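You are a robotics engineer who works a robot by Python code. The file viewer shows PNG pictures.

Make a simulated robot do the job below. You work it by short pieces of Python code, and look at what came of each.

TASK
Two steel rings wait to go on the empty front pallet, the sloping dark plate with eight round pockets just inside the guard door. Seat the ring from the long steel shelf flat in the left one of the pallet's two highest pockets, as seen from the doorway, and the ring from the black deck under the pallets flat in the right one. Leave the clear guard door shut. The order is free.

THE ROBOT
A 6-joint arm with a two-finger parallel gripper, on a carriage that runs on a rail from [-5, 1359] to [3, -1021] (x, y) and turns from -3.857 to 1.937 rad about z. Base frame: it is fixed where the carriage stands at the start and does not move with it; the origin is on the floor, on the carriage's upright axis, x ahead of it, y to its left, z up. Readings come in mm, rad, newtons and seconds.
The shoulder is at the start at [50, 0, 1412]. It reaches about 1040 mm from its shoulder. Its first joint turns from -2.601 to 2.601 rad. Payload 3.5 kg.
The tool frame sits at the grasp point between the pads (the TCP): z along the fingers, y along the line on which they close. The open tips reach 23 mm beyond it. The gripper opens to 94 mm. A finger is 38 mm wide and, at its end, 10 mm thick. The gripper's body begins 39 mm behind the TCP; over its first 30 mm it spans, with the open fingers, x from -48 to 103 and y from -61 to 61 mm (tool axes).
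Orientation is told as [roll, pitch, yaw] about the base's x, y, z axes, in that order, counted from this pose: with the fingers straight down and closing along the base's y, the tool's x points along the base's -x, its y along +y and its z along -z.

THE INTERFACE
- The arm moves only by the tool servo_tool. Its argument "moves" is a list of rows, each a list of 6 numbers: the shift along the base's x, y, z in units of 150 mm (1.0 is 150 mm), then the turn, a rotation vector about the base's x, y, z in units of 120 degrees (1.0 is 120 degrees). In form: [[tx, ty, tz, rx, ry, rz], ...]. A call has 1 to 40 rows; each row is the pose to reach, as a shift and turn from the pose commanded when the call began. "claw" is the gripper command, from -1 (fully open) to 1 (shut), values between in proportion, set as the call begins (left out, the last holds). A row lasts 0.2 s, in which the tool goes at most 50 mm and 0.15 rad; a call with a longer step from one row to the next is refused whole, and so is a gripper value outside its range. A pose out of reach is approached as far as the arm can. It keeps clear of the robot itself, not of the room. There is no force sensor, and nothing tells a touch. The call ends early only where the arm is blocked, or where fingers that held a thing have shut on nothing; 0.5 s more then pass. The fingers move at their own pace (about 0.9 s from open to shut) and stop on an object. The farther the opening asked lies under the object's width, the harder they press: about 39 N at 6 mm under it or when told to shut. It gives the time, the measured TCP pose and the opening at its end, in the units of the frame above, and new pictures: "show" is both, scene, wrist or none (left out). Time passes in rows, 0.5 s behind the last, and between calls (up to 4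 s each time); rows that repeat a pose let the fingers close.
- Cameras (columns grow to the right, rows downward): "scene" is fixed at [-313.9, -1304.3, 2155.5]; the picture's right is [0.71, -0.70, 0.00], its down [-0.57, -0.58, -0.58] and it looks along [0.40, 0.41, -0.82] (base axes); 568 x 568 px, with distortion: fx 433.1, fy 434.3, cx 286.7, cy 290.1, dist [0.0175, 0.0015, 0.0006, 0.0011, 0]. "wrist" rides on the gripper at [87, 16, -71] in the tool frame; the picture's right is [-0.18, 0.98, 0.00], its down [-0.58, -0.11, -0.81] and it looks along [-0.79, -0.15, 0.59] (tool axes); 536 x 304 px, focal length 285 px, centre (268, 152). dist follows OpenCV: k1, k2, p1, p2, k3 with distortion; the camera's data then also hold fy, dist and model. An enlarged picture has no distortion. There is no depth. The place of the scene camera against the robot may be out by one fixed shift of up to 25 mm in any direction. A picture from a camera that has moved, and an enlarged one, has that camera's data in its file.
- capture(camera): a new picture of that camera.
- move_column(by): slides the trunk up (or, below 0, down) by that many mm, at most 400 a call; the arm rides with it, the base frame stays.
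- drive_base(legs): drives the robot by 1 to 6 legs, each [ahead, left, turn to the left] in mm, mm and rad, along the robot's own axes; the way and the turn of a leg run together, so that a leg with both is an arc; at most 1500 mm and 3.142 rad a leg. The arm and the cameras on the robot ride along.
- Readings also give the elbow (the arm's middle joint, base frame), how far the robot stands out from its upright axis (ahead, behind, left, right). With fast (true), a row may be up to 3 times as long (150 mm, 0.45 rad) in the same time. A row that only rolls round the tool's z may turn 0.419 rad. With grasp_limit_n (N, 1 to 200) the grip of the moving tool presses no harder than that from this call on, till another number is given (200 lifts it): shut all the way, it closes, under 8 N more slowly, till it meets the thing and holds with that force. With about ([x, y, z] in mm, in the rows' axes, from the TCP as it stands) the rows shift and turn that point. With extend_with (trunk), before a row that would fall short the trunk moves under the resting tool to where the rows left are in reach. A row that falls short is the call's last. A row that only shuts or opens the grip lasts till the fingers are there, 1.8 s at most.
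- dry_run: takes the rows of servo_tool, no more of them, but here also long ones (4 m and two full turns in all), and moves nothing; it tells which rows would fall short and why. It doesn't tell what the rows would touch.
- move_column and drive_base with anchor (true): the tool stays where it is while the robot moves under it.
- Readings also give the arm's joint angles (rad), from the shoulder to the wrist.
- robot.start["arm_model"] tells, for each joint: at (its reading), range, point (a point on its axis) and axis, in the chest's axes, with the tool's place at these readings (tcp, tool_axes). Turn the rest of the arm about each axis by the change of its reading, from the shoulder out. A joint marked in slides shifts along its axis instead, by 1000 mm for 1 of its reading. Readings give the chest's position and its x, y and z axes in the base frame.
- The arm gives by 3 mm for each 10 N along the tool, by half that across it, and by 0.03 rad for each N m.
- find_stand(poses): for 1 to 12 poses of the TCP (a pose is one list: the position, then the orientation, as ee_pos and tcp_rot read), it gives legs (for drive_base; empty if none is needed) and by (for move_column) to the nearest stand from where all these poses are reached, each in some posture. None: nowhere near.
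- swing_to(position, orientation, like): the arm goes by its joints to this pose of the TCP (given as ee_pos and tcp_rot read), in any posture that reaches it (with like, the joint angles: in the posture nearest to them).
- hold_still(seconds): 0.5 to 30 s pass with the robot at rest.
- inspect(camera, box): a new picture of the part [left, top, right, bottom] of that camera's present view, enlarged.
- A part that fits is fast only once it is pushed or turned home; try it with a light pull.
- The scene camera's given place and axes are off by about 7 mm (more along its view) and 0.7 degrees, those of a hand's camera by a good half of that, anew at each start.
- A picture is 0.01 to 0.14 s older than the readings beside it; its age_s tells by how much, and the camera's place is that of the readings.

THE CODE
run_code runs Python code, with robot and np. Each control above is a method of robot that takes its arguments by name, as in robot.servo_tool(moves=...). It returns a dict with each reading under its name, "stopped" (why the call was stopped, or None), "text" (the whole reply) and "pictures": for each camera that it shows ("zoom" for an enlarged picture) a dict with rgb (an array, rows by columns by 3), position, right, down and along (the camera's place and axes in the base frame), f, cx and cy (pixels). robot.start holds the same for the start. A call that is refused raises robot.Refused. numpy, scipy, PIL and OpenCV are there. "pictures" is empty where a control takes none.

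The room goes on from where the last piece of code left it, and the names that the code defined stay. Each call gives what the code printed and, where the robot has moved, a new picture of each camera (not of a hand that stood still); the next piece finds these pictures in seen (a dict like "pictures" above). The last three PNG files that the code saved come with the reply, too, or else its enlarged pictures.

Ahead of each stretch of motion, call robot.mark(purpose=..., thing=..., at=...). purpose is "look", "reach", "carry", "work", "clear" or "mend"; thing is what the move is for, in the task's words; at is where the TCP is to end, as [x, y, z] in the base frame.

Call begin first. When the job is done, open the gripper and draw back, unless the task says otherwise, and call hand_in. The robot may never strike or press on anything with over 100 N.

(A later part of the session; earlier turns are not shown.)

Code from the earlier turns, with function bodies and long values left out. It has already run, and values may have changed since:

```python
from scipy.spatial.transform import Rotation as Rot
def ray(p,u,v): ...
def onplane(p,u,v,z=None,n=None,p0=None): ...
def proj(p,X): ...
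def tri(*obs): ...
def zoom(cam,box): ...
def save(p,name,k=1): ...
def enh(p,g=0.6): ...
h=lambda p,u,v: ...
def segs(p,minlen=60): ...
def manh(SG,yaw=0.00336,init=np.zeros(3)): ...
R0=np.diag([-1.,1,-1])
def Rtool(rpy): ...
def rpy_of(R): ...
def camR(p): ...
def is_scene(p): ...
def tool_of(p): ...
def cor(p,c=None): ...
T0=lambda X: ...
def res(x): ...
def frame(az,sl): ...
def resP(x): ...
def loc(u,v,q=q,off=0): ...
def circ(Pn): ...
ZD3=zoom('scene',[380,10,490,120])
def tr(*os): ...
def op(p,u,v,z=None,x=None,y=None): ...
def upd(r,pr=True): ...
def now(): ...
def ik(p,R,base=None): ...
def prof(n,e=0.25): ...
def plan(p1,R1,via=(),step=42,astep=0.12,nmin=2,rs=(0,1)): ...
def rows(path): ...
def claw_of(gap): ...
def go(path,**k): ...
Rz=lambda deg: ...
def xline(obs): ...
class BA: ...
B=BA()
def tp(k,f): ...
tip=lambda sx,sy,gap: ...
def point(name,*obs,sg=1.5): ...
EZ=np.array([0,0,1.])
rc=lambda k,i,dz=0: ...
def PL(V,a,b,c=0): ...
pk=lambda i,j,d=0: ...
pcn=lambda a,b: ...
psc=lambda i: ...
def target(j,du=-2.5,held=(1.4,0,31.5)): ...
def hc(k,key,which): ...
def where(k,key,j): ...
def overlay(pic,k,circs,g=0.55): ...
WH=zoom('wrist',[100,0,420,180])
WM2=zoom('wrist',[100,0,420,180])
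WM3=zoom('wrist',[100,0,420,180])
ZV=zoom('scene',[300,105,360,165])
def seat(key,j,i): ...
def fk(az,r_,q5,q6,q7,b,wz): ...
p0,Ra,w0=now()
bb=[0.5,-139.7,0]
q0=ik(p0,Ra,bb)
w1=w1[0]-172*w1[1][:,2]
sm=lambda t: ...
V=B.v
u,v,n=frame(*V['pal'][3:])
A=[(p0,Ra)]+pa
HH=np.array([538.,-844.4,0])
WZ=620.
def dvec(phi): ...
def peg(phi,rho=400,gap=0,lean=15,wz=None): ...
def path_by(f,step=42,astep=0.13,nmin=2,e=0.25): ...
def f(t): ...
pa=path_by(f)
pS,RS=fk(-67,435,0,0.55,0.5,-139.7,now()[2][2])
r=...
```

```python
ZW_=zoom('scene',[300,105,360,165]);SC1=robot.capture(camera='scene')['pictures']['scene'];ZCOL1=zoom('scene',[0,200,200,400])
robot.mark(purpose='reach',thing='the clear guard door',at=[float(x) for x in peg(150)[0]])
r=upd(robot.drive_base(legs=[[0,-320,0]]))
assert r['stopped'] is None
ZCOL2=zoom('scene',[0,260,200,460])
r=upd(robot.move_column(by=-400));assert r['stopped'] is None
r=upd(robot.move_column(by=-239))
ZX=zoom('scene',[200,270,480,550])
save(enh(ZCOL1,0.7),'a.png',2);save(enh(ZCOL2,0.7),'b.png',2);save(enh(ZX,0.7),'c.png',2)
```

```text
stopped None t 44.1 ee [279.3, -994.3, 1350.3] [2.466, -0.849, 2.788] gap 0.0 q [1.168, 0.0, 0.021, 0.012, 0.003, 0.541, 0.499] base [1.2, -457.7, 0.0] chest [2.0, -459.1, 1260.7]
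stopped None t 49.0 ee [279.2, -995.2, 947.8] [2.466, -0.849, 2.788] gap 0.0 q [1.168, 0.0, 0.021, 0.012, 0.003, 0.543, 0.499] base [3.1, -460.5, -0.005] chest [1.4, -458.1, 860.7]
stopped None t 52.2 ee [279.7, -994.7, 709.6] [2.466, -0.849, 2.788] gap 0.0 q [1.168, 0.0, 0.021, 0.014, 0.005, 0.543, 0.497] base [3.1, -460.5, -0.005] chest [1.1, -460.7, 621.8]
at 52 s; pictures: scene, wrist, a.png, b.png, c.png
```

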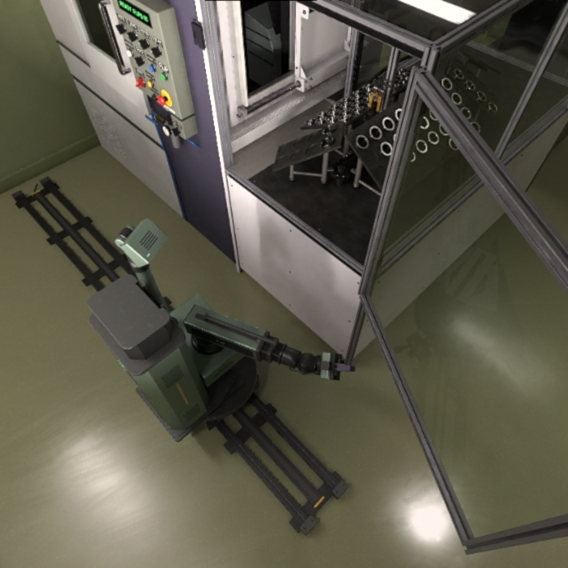

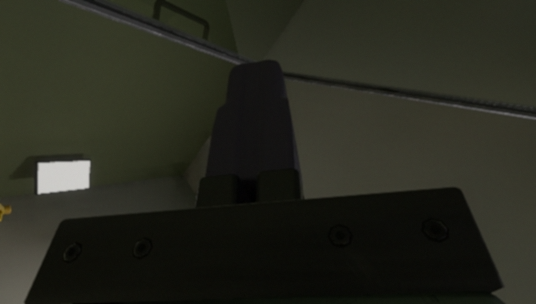

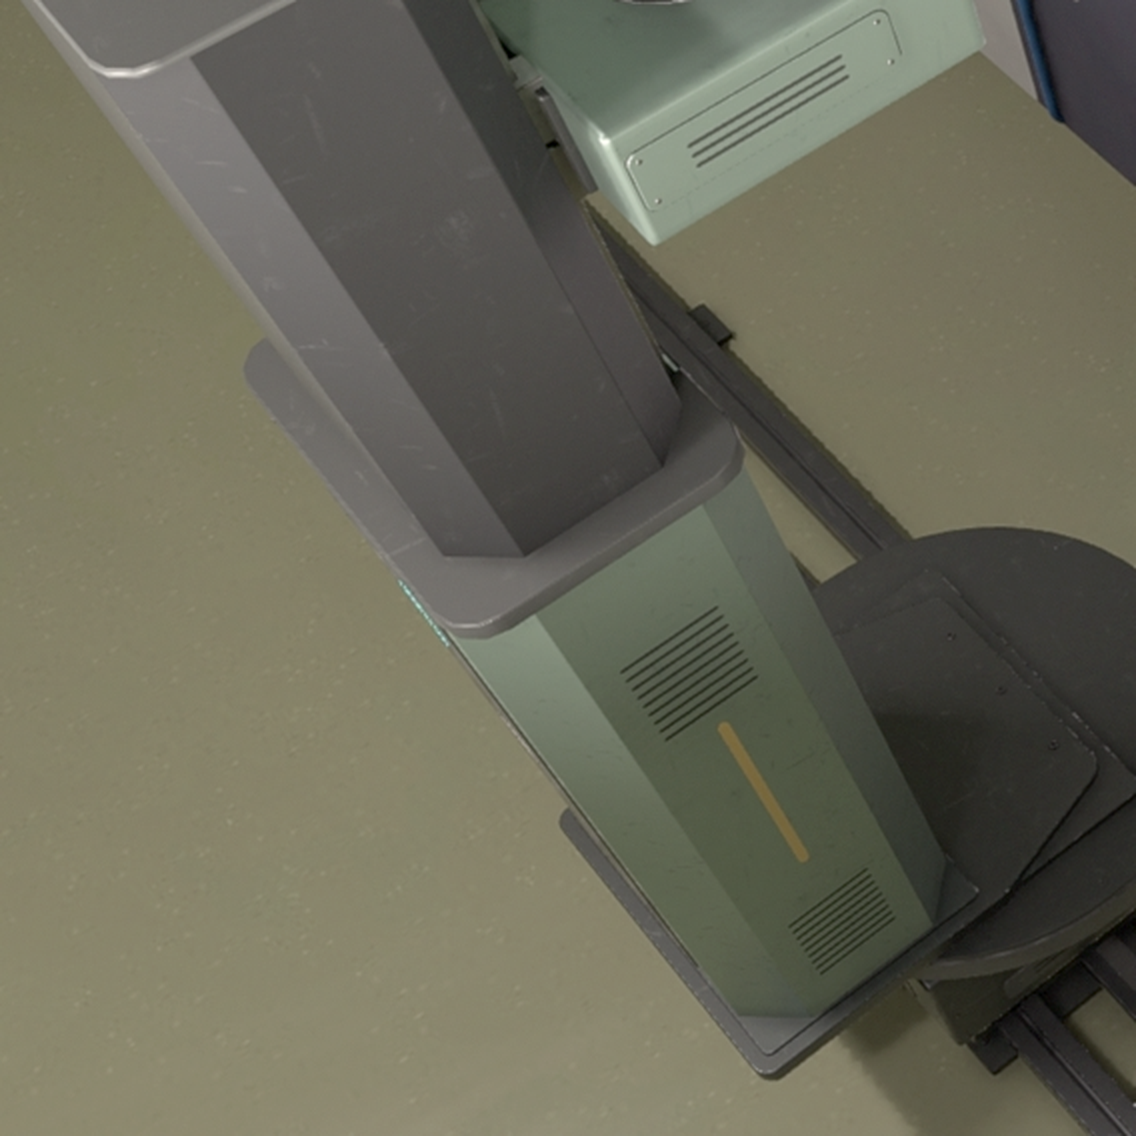

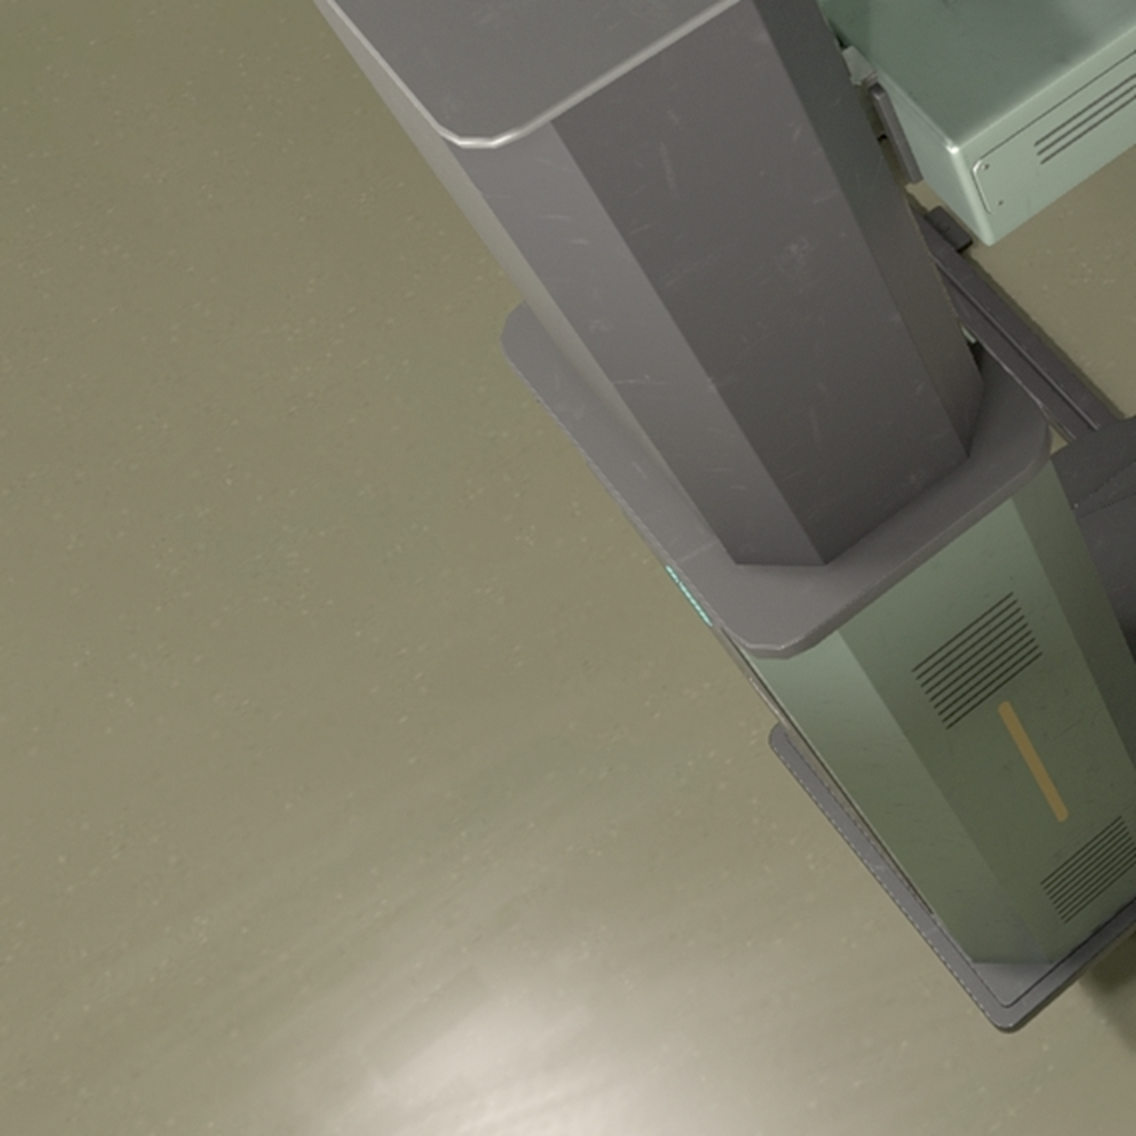

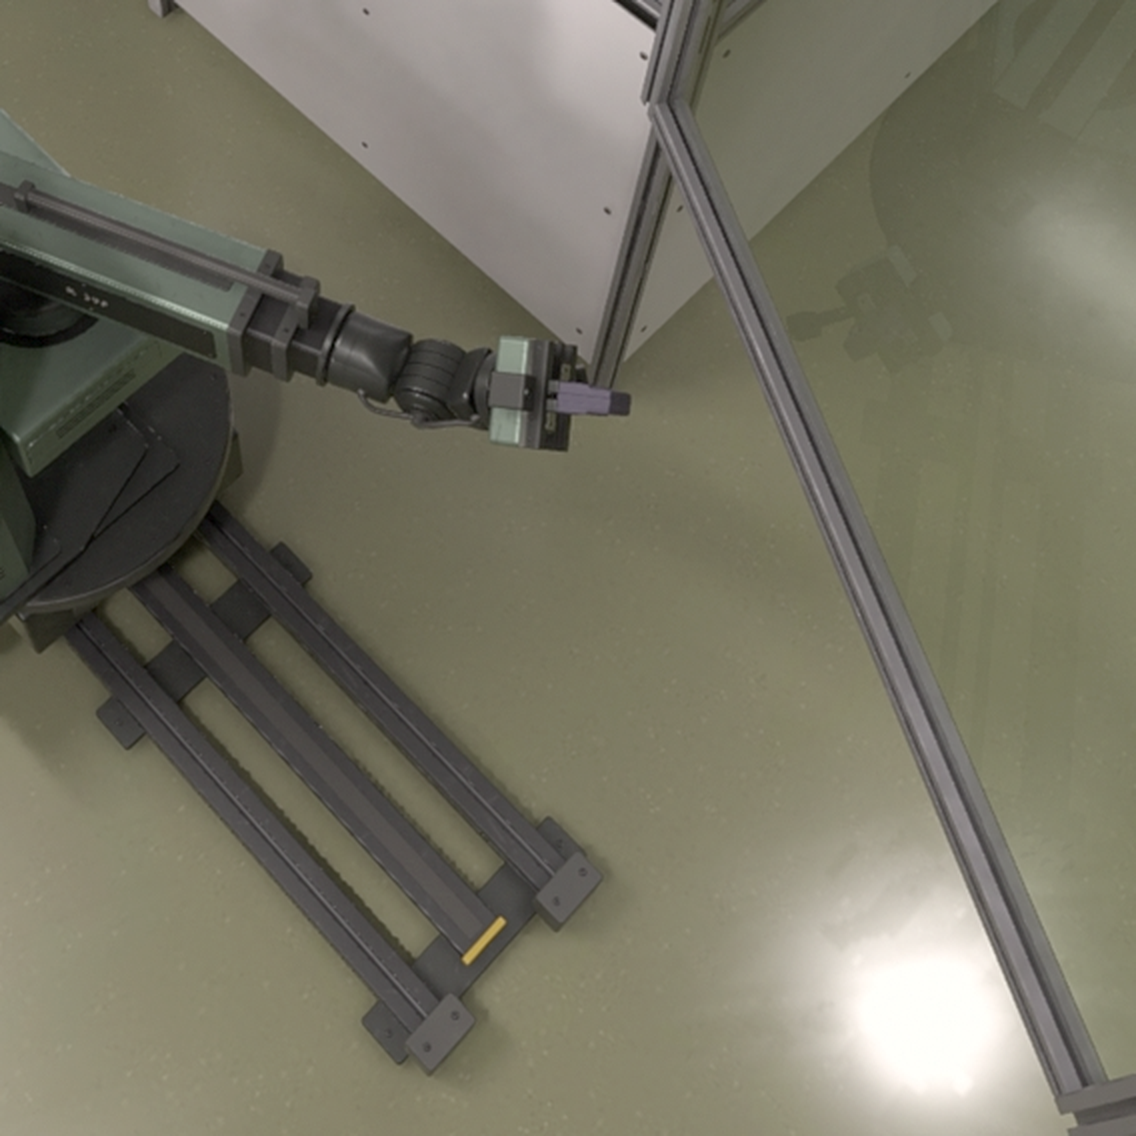

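```python
c2=cor(ZCOL2);c2['position']=c2['position']+[0,460,0];c1=cor(ZCOL1);c1['position']=c1['position']+[0,140,0]
print('collar',tri((c1,741/2,462/2),(c2,1046/2,447/2)),tri((c1,470/2,630/2),(c2,770/2,650/2)))
bb=[1.5,-459.7,0];p0,Ra,w0=now();q0=ik(p0,Ra,bb);WZ=w0[2]
pE,RE=peg(150,gap=18);qE=ik(pE,RE,bb);print(WZ,q0,qE)
def f(t):
    k=sm((t-0.55)/0.45);tt=1-(1-t)**1.7
    p,R=fk(-np.degrees(q0[0]+(qE[0]-q0[0])*tt),q0[1]+(qE[1]-q0[1])*tt,q0[2]+(qE[2]-q0[2])*k,q0[3]+(qE[3]-q0[3])*k,q0[4]+(qE[4]-q0[4])*k,-459.7,WZ)
    return p+[1,0,0],R
HP=np.array([[a*x,b*y,z] for x,y,z in((19,10,23),(19,12,12),(19,14,0),(19,14,-14),(21,16,-28),(28,51,-39),(48,15,-45)) for a in(-1,1) for b in(-1,1)]+[[103,0,-55],[103,32,-55],[75,16,-50]])
def doorclear(p,R,phi):
    d,o=dvec(phi);X=p+HP@R.T;oo=(X-HH)@o
    return np.hypot(np.maximum(0,np.maximum(oo+3.5,-32-oo)),np.maximum(0,780-X[:,2])).min()
pa=path_by(f,step=44,astep=0.135,e=0.15)
print(len(pa),[round(doorclear(p,R,150)) for p,R in pa])
assert min(doorclear(*f(t),150) for t in np.linspace(0,1,200))>15
r=go(pa)
WN=zoom('wrist',[0,0,536,304]);ZY=zoom('scene',[340,320,460,440])
save(enh(WN,0.5),'a.png',2);save(enh(ZY,0.7),'b.png',2)
```

```text
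collar (array([ -91.11, -128.98,  864.63]), [0.2, 0.2]) (array([-275.75, -132.76,  876.74]), [1.1, 1.1])
620.9176755068506 [  1.17 434.26   0.01   0.54   0.49] [  1.14 852.92   0.15   1.78   0.63]
19 [102, 84, 56, 40, 40, 49, 53, 70, 85, 81, 74, 65, 57, 49, 43, 40, 33, 22, 18]
stopped None t 56.5 ee [372.9, -1212.1, 787.9] [-3.138, 0.257, 2.621] gap 0.0 q [1.136, 0.0, 0.23, 0.223, 0.148, 1.782, 0.632] base [3.1, -460.5, -0.005] chest [1.1, -460.7, 621.8]
at 56 s; pictures: scene, wrist, a.png, b.png
```

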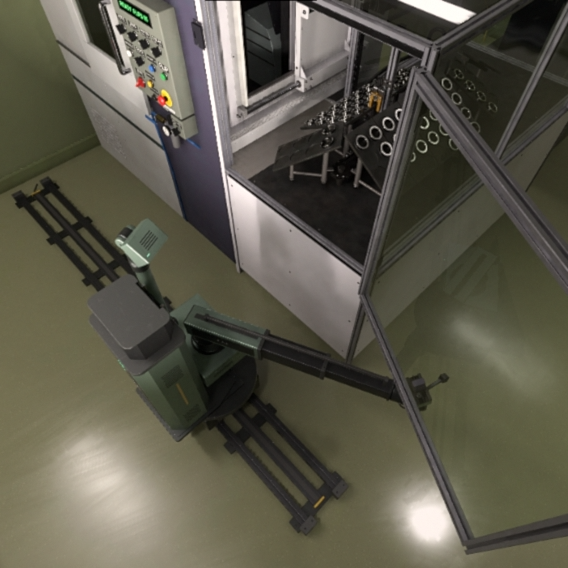

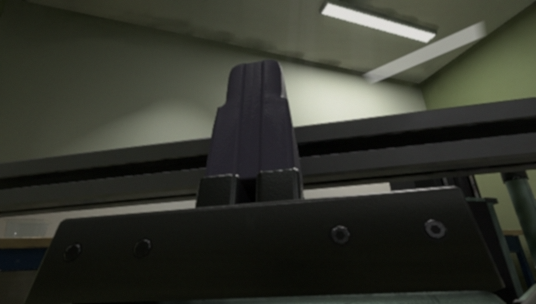

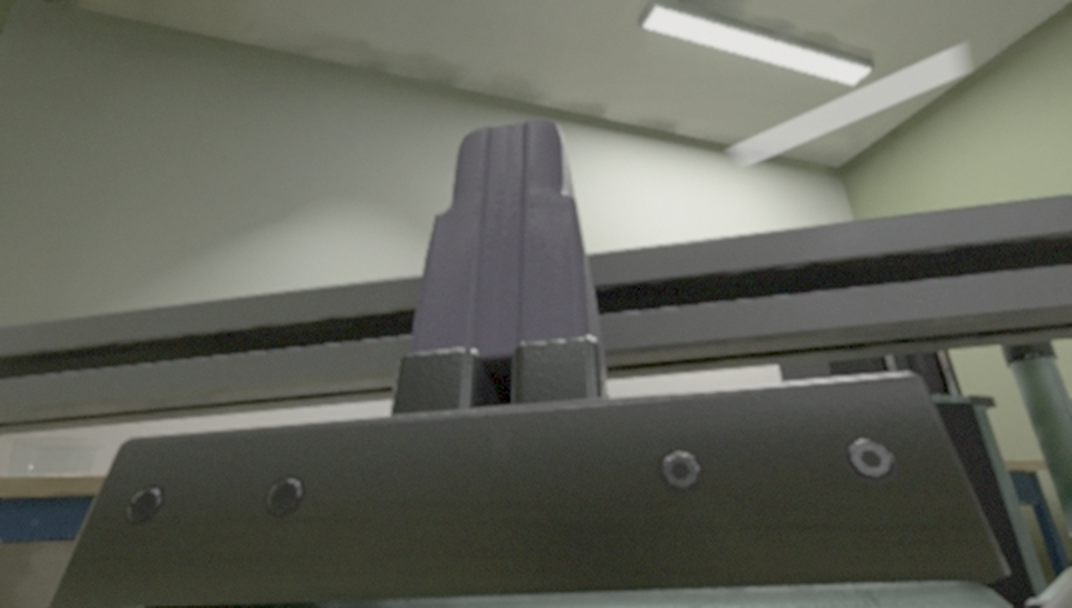

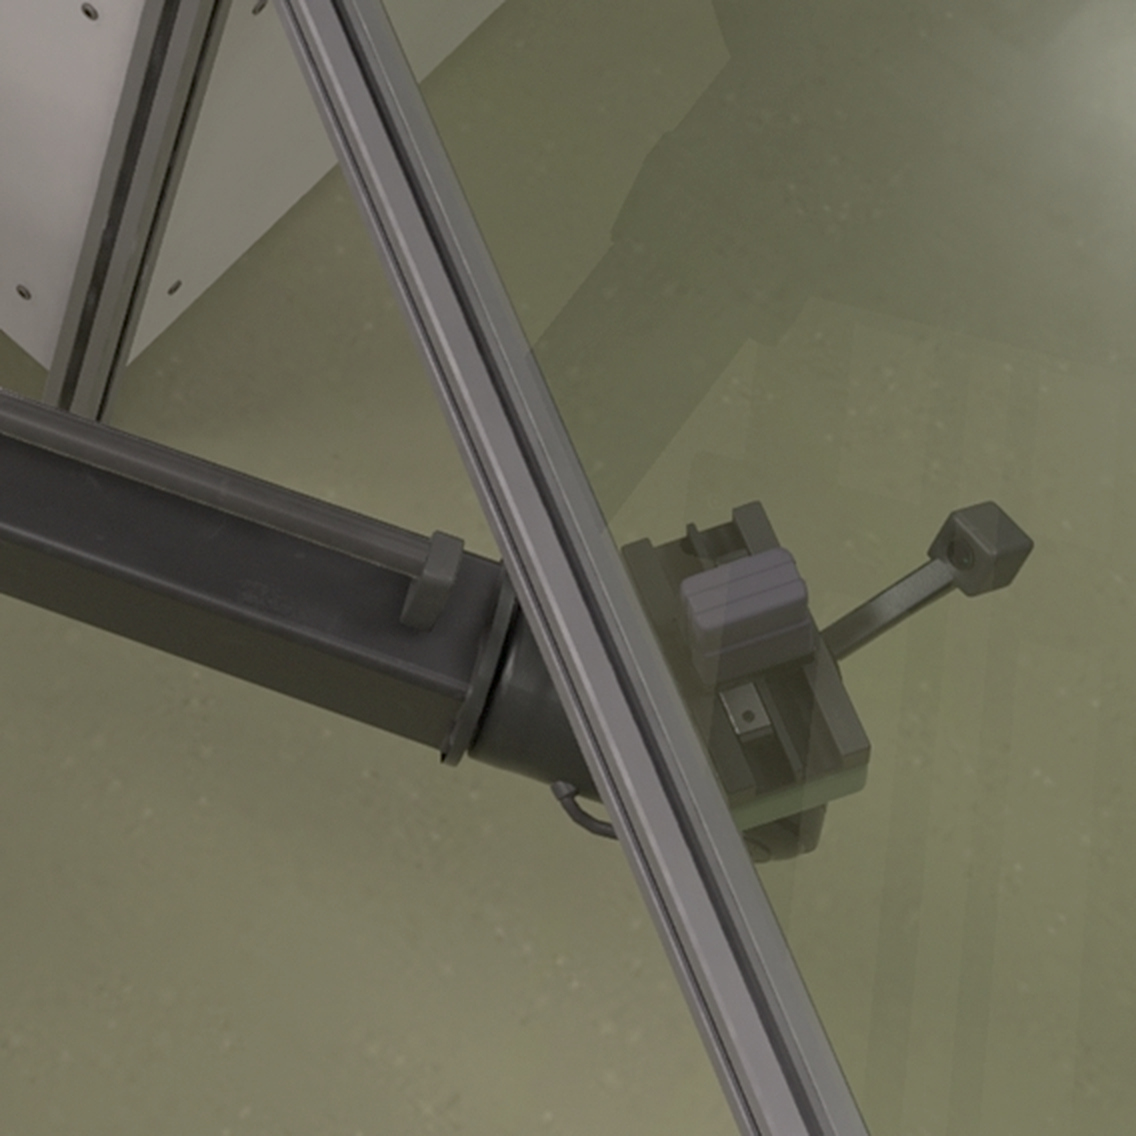

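```python
def railline(obs,phi):
    d,o=dvec(phi);A=[];b=[]
    for p,u,v in obs:
        c,r_=ray(cor(p),u/2,v/2);n=np.cross(r_,d);n/=np.linalg.norm(n);A.append([n@o,n[2]]);b.append(n@(c-HH))
    A=np.array(A);x=np.linalg.lstsq(A,np.array(b),rcond=None)[0];return x,A@x-b
x,e=railline([(WN,0,328),(WN,1070,195),(ZY,383,0),(ZY,872,1136)],150);print('outer top edge',x,e)
p,R,w=now();c=p+R@[-19,0,23];print('tip corner',(c-HH)@dvec(150)[1],c[2])
assert 803<x[1]<818
def arc(phi0,phi1,g0,S,g1=0):
    out=[];L=np.radians(phi0-phi1)*400;wz=now()[2][2]
    for s_ in S:
        s_=s_*(g0+L-g1)
        out.append(peg(phi0-np.degrees(np.clip(s_-g0,0,L)/400),gap=max(0,g0-s_)-max(0,s_-g0-L),wz=wz))
    return out
st=np.array([6,7,6,6,7,9,12,15,17,18,18,18,18,16,12,7,3.])
robot.mark(purpose='work',thing='the clear guard door, swung shut',at=[float(x) for x in peg(85)[0]])
r=go(arc(150,125,18,np.cumsum(st)/st.sum()))
WO=zoom('wrist',[0,0,536,304]);ZZ=zoom('scene',[200,270,498,568])
save(enh(WO,0.5),'a.png',2);save(enh(ZZ,0.7),'b.png',2)
```

```text
outer top edge [ -3.87 812.08] [ 0.52 -0.53  0.08 -0.08]
tip corner 15.24720392320388 805.3150400906251
stopped None t 60.1 ee [222.9, -1092.0, 786.7] [3.139, 0.264, 2.188] gap 0.0 q [1.285, 0.0, 0.152, 0.145, 0.089, 1.82, 0.342] base [3.2, -460.5, -0.005] chest [1.1, -460.7, 621.8]
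at 60 s; pictures: scene, wrist, a.png, b.png
```

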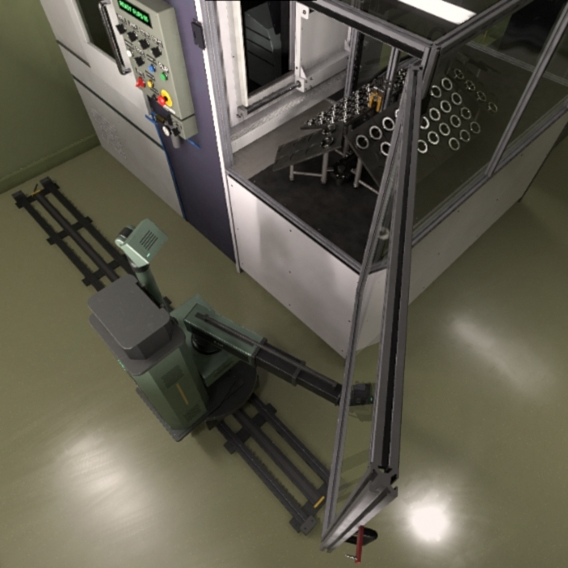

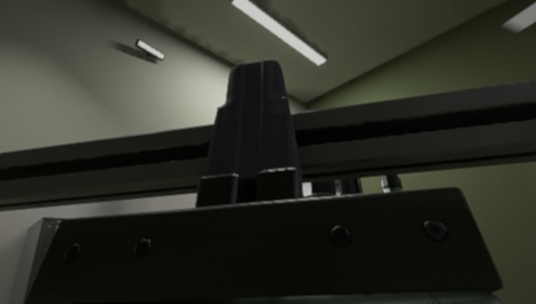

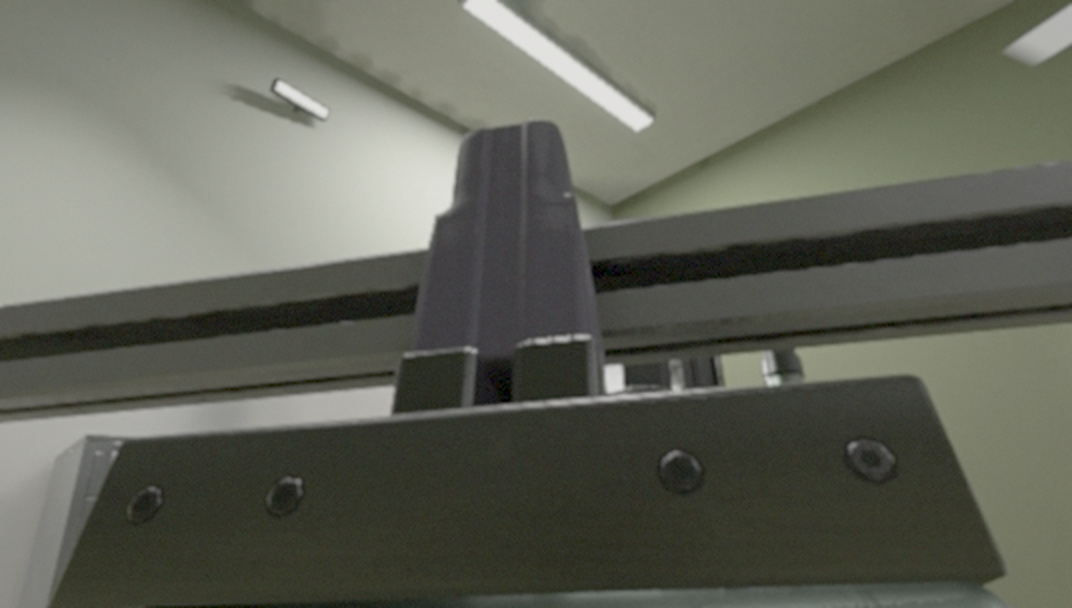

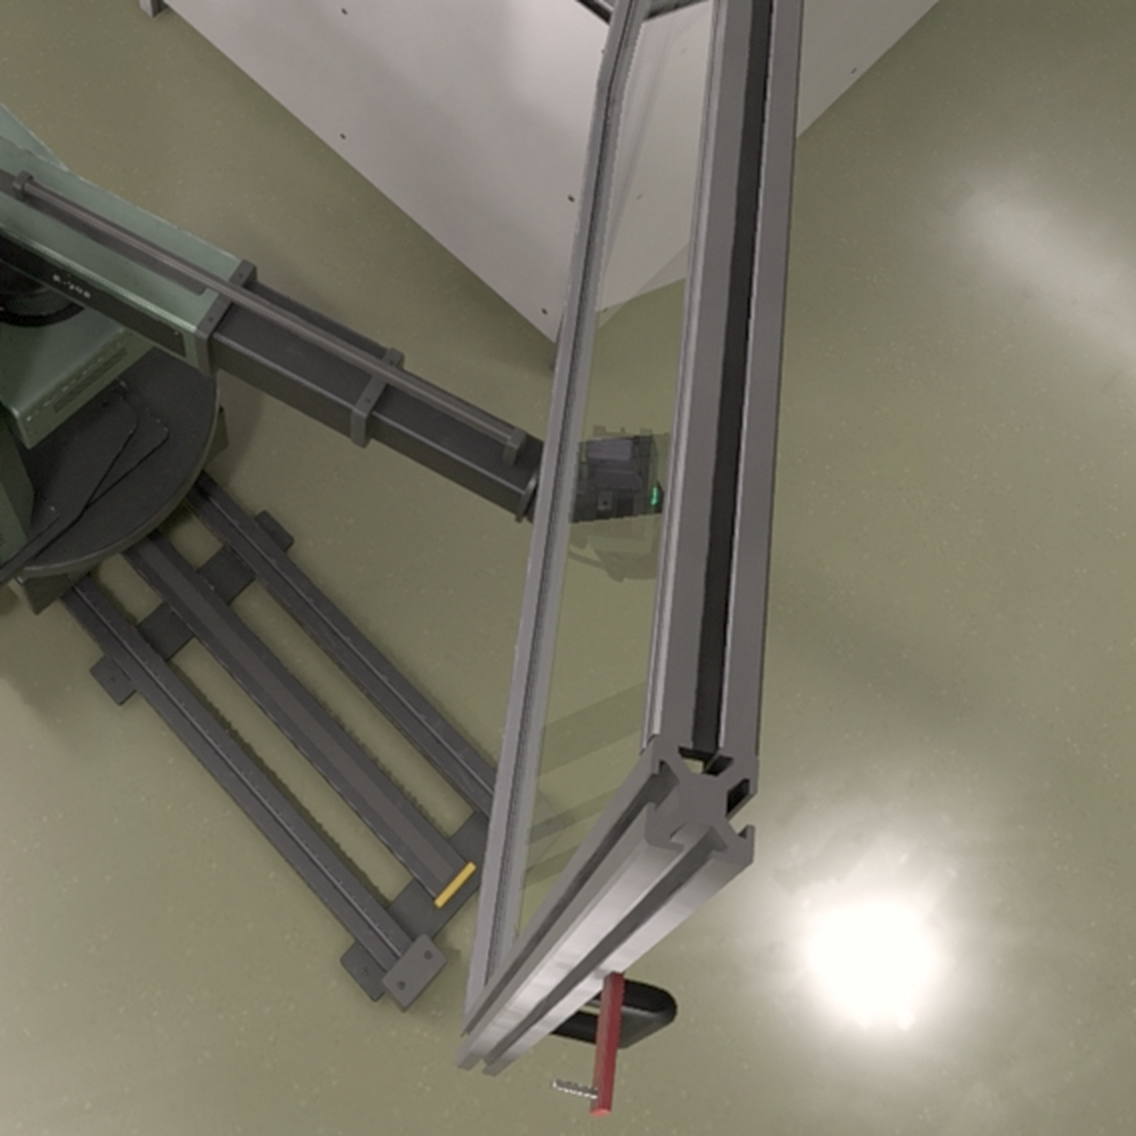

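```python
def door_angle(X,off):
    e=(X-HH)[:2];return np.degrees(np.arctan2(e[1],e[0])%(2*np.pi)-np.arcsin(off/np.linalg.norm(e)))-90.2,np.linalg.norm(e)
print(door_angle(op(ZZ,752,862,z=1634),-3.5),door_angle(op(ZZ,645,843,z=1634),-32),door_angle(op(ZZ,457,1064,z=782),-32),'key',door_angle(op(ZZ,600,1112,z=1380),0))
st=np.array([4,9,15,20,24,26,26,26,26,26,25,22,16,10,4.])
r=go(arc(125,85,0,np.cumsum(st)/st.sum()))
WP=zoom('wrist',[0,0,536,304]);ZD4=zoom('scene',[380,10,490,120])
save(enh(WP,0.5),'a.png',2);save(enh(ZD4,0.7),'b.png',2)
```

```text
(np.float64(124.15153616923173), np.float64(863.2003983812781)) (np.float64(124.10804842477039), np.float64(864.9835255711203)) (np.float64(124.16254723168446), np.float64(863.0817380623192)) key (np.float64(123.79595957890423), np.float64(912.0952703300568))
stopped None t 63.5 ee [137.7, -831.3, 786.7] [3.141, 0.259, 1.483] gap 0.0 q [1.375, 0.0, 0.016, 0.009, -0.073, 1.822, -0.293] base [3.1, -460.5, -0.005] chest [1.1, -460.7, 621.8]
at 64 s; pictures: scene, wrist, a.png, b.png
```

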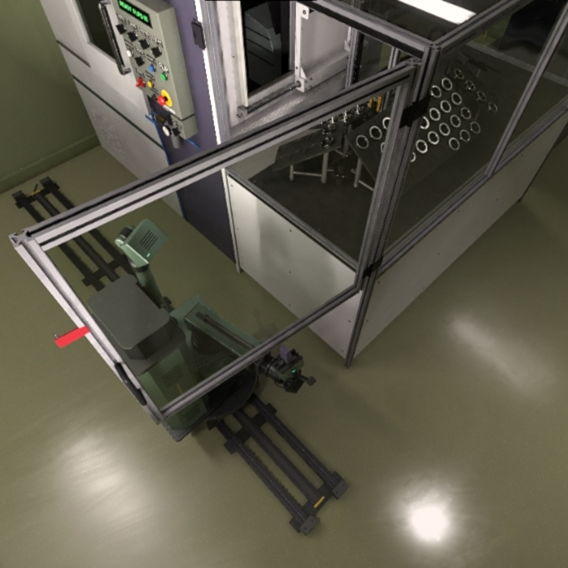

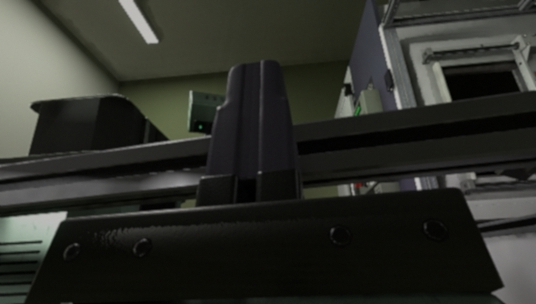

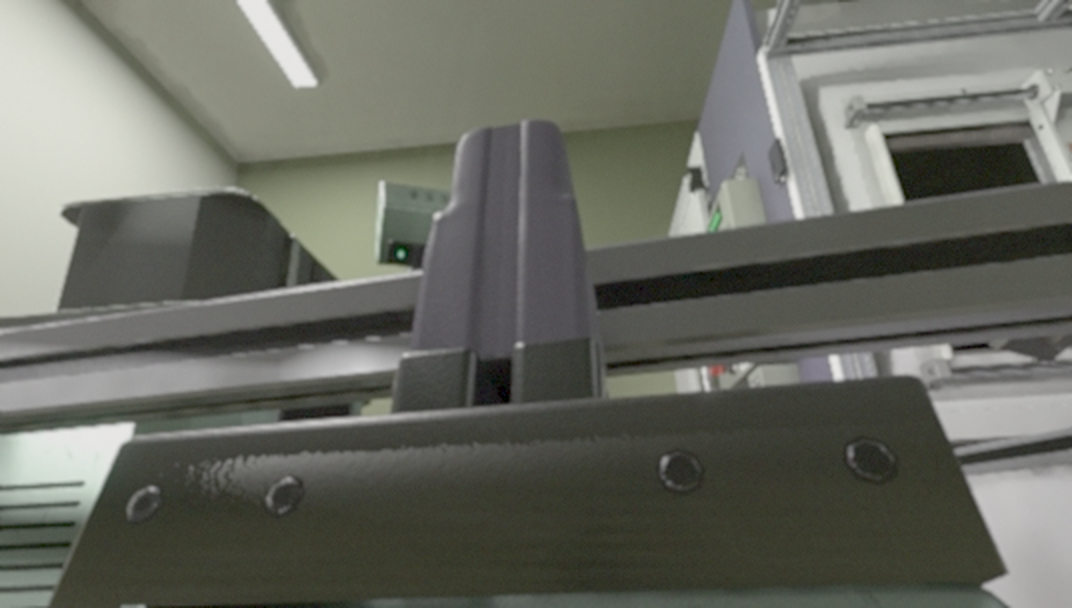

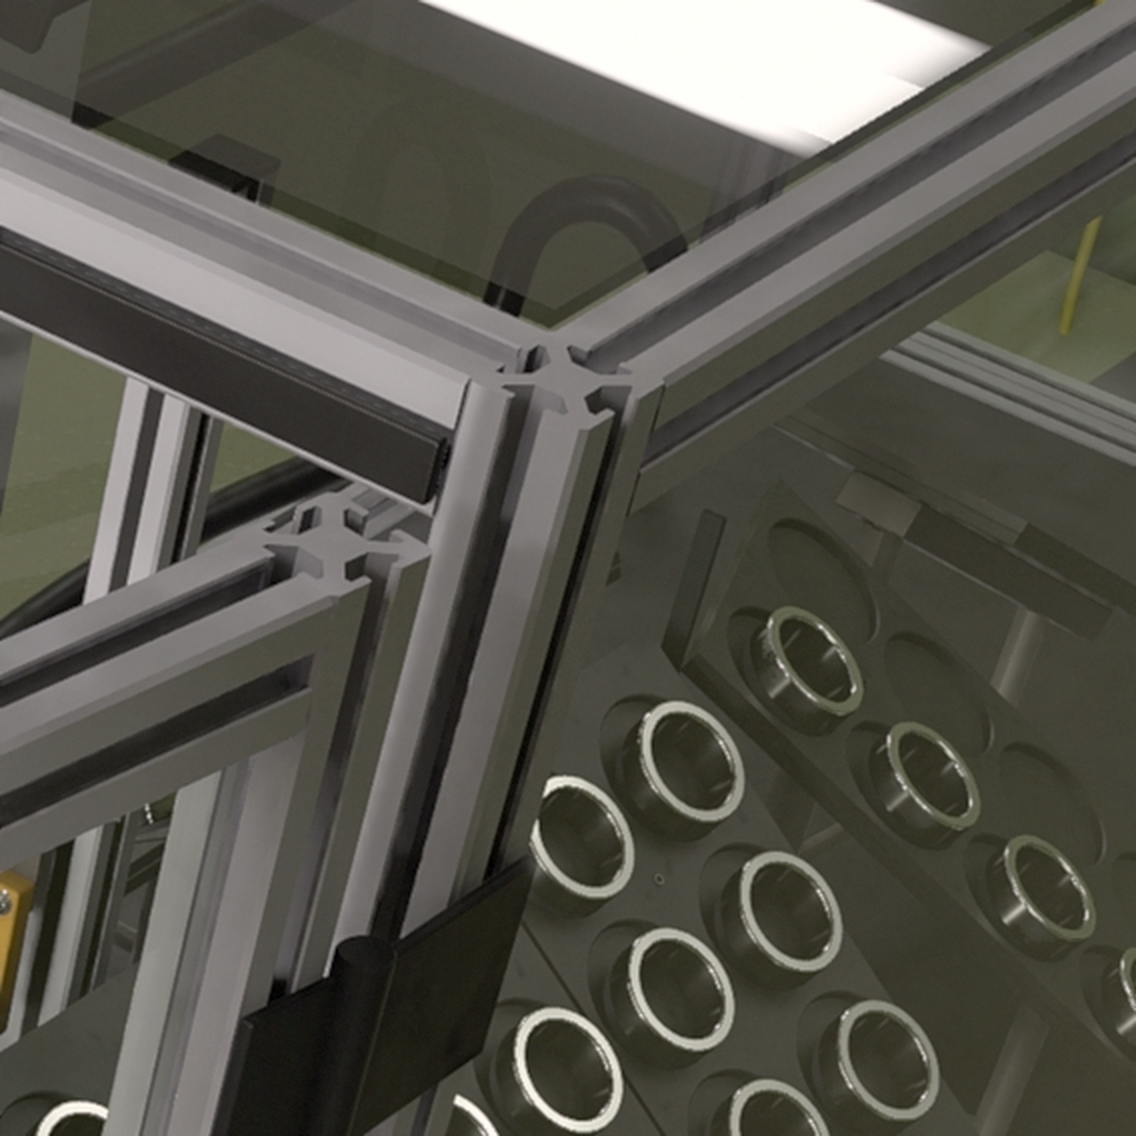

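```python
A=np.array([op(ZD3,*uv,z=1634)[:2] for uv in [(338,590),(467,571),(522,640),(388,660)]]);C=np.array([op(ZD4,*uv,z=1634)[:2] for uv in [(343,490),(433,549),(333,598),(246,536)]])
ZFE=zoom('scene',[0,200,95,295]);save(enh(ZFE,0.7),'b.png',2)
phi_now=door_angle(onplane(cor(seen['scene']),15,245,z=1634),-3.5);print(phi_now,A,C)
Rr=Rz(phi_now[0]-150)[:2,:2];print('hinge',np.linalg.solve(np.eye(2)-Rr,C.mean(0)-Rr@A.mean(0)))
robot.mark(purpose='work',thing='the clear guard door, swung shut (carriage makes way)',at=[138,-831,787])
r=upd(robot.drive_base(legs=[[0,450,0]],anchor=True));print(r['text'])
```

```text
(np.float64(81.99558727138627), np.float64(860.7592951488706)) [[ 504.84 -836.71]
 [ 529.79 -850.69]
 [ 516.41 -873.92]
 [ 490.89 -859.59]] [[ 537.09 -813.8 ]
 [ 531.69 -840.76]
 [ 501.64 -837.85]
 [ 507.94 -810.87]]
hinge [ 536.83 -847.28]
stopped None t 72.9 ee [137.6, -833.4, 788.0] [3.141, 0.261, 1.483] gap 0.0 q [1.475, 0.0, 0.237, 0.232, -0.047, 1.829, -0.188] base [1.5, -12.1, -0.003] chest [-0.0, -12.6, 621.2]
time_s: 72.9
ee_pos: [137.6, -833.4, 788.0]
tcp_rot: [3.141, 0.261, 1.483]
finger_gap: 0.0
joint angles: [1.475, 0.0, 0.237, 0.232, -0.047, 1.829, -0.188]
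elbow: [124.4, -779.7, 621.6]
trunk travel left (down, up): [-147.0, 823.0]
robot x, y, heading: [1.5, -12.1, -0.003]
stands out: [219.0, 287.0, 1582.0, 1219.0]
chest position: [-0.0, -12.6, 621.2]
chest axes: [[1.0, 0.0, 0.0], [0.0, 1.0, -0.0001], [0.0, 0.0001, 1.0]]
at 73 s; pictures: scene, wrist, b.png
```

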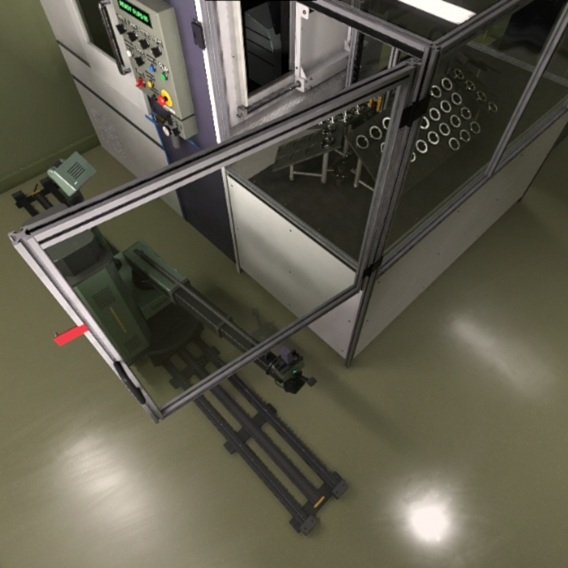

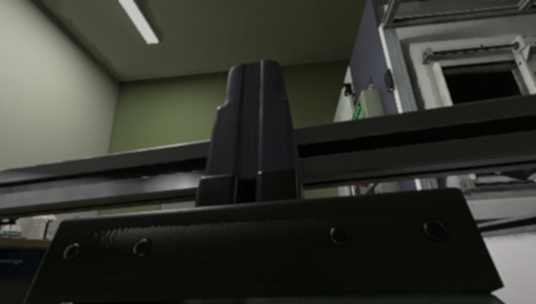

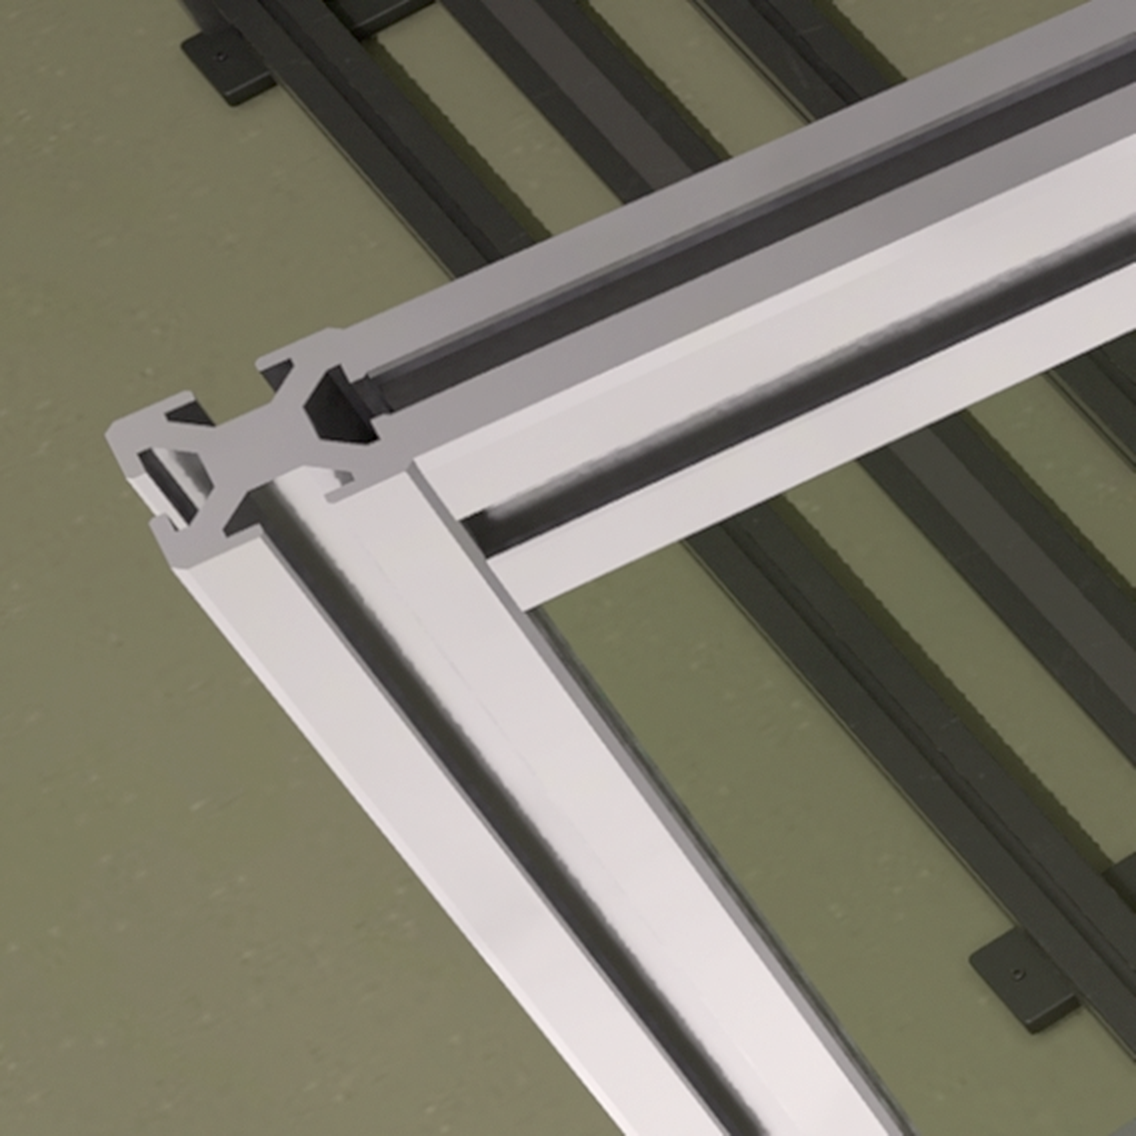

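```python
st=np.array([7,8,7,8,11,15,20,24]+[26]*13+[24,22,19,16,14,12,10,8,7,6,5,4,3,2.])
robot.mark(purpose='work',thing='the clear guard door, swung shut',at=[float(x) for x in peg(0)[0]])
r=go(arc(85,0,0,np.cumsum(st)/st.sum()))
ZS1=zoom('scene',[160,0,240,80]);ZS2=zoom('scene',[205,150,300,245]);ZS3=zoom('scene',[290,0,450,110]);WQ=zoom('wrist',[0,0,536,304])
save(enh(ZS1,0.7),'a.png',2);save(enh(ZS2,0.7),'b.png',2);save(enh(ZS3,0.7),'c.png',2)
```

```text
stopped None t 80.2 ee [515.2, -445.8, 787.5] [3.137, 0.26, 0.004] gap 0.0 q [0.799, 0.0, 0.105, 0.099, -0.192, 1.393, -2.321] base [1.5, -12.1, -0.003] chest [-0.1, -12.7, 620.8]
at 80 s; pictures: scene, wrist, a.png, b.png, c.png
```

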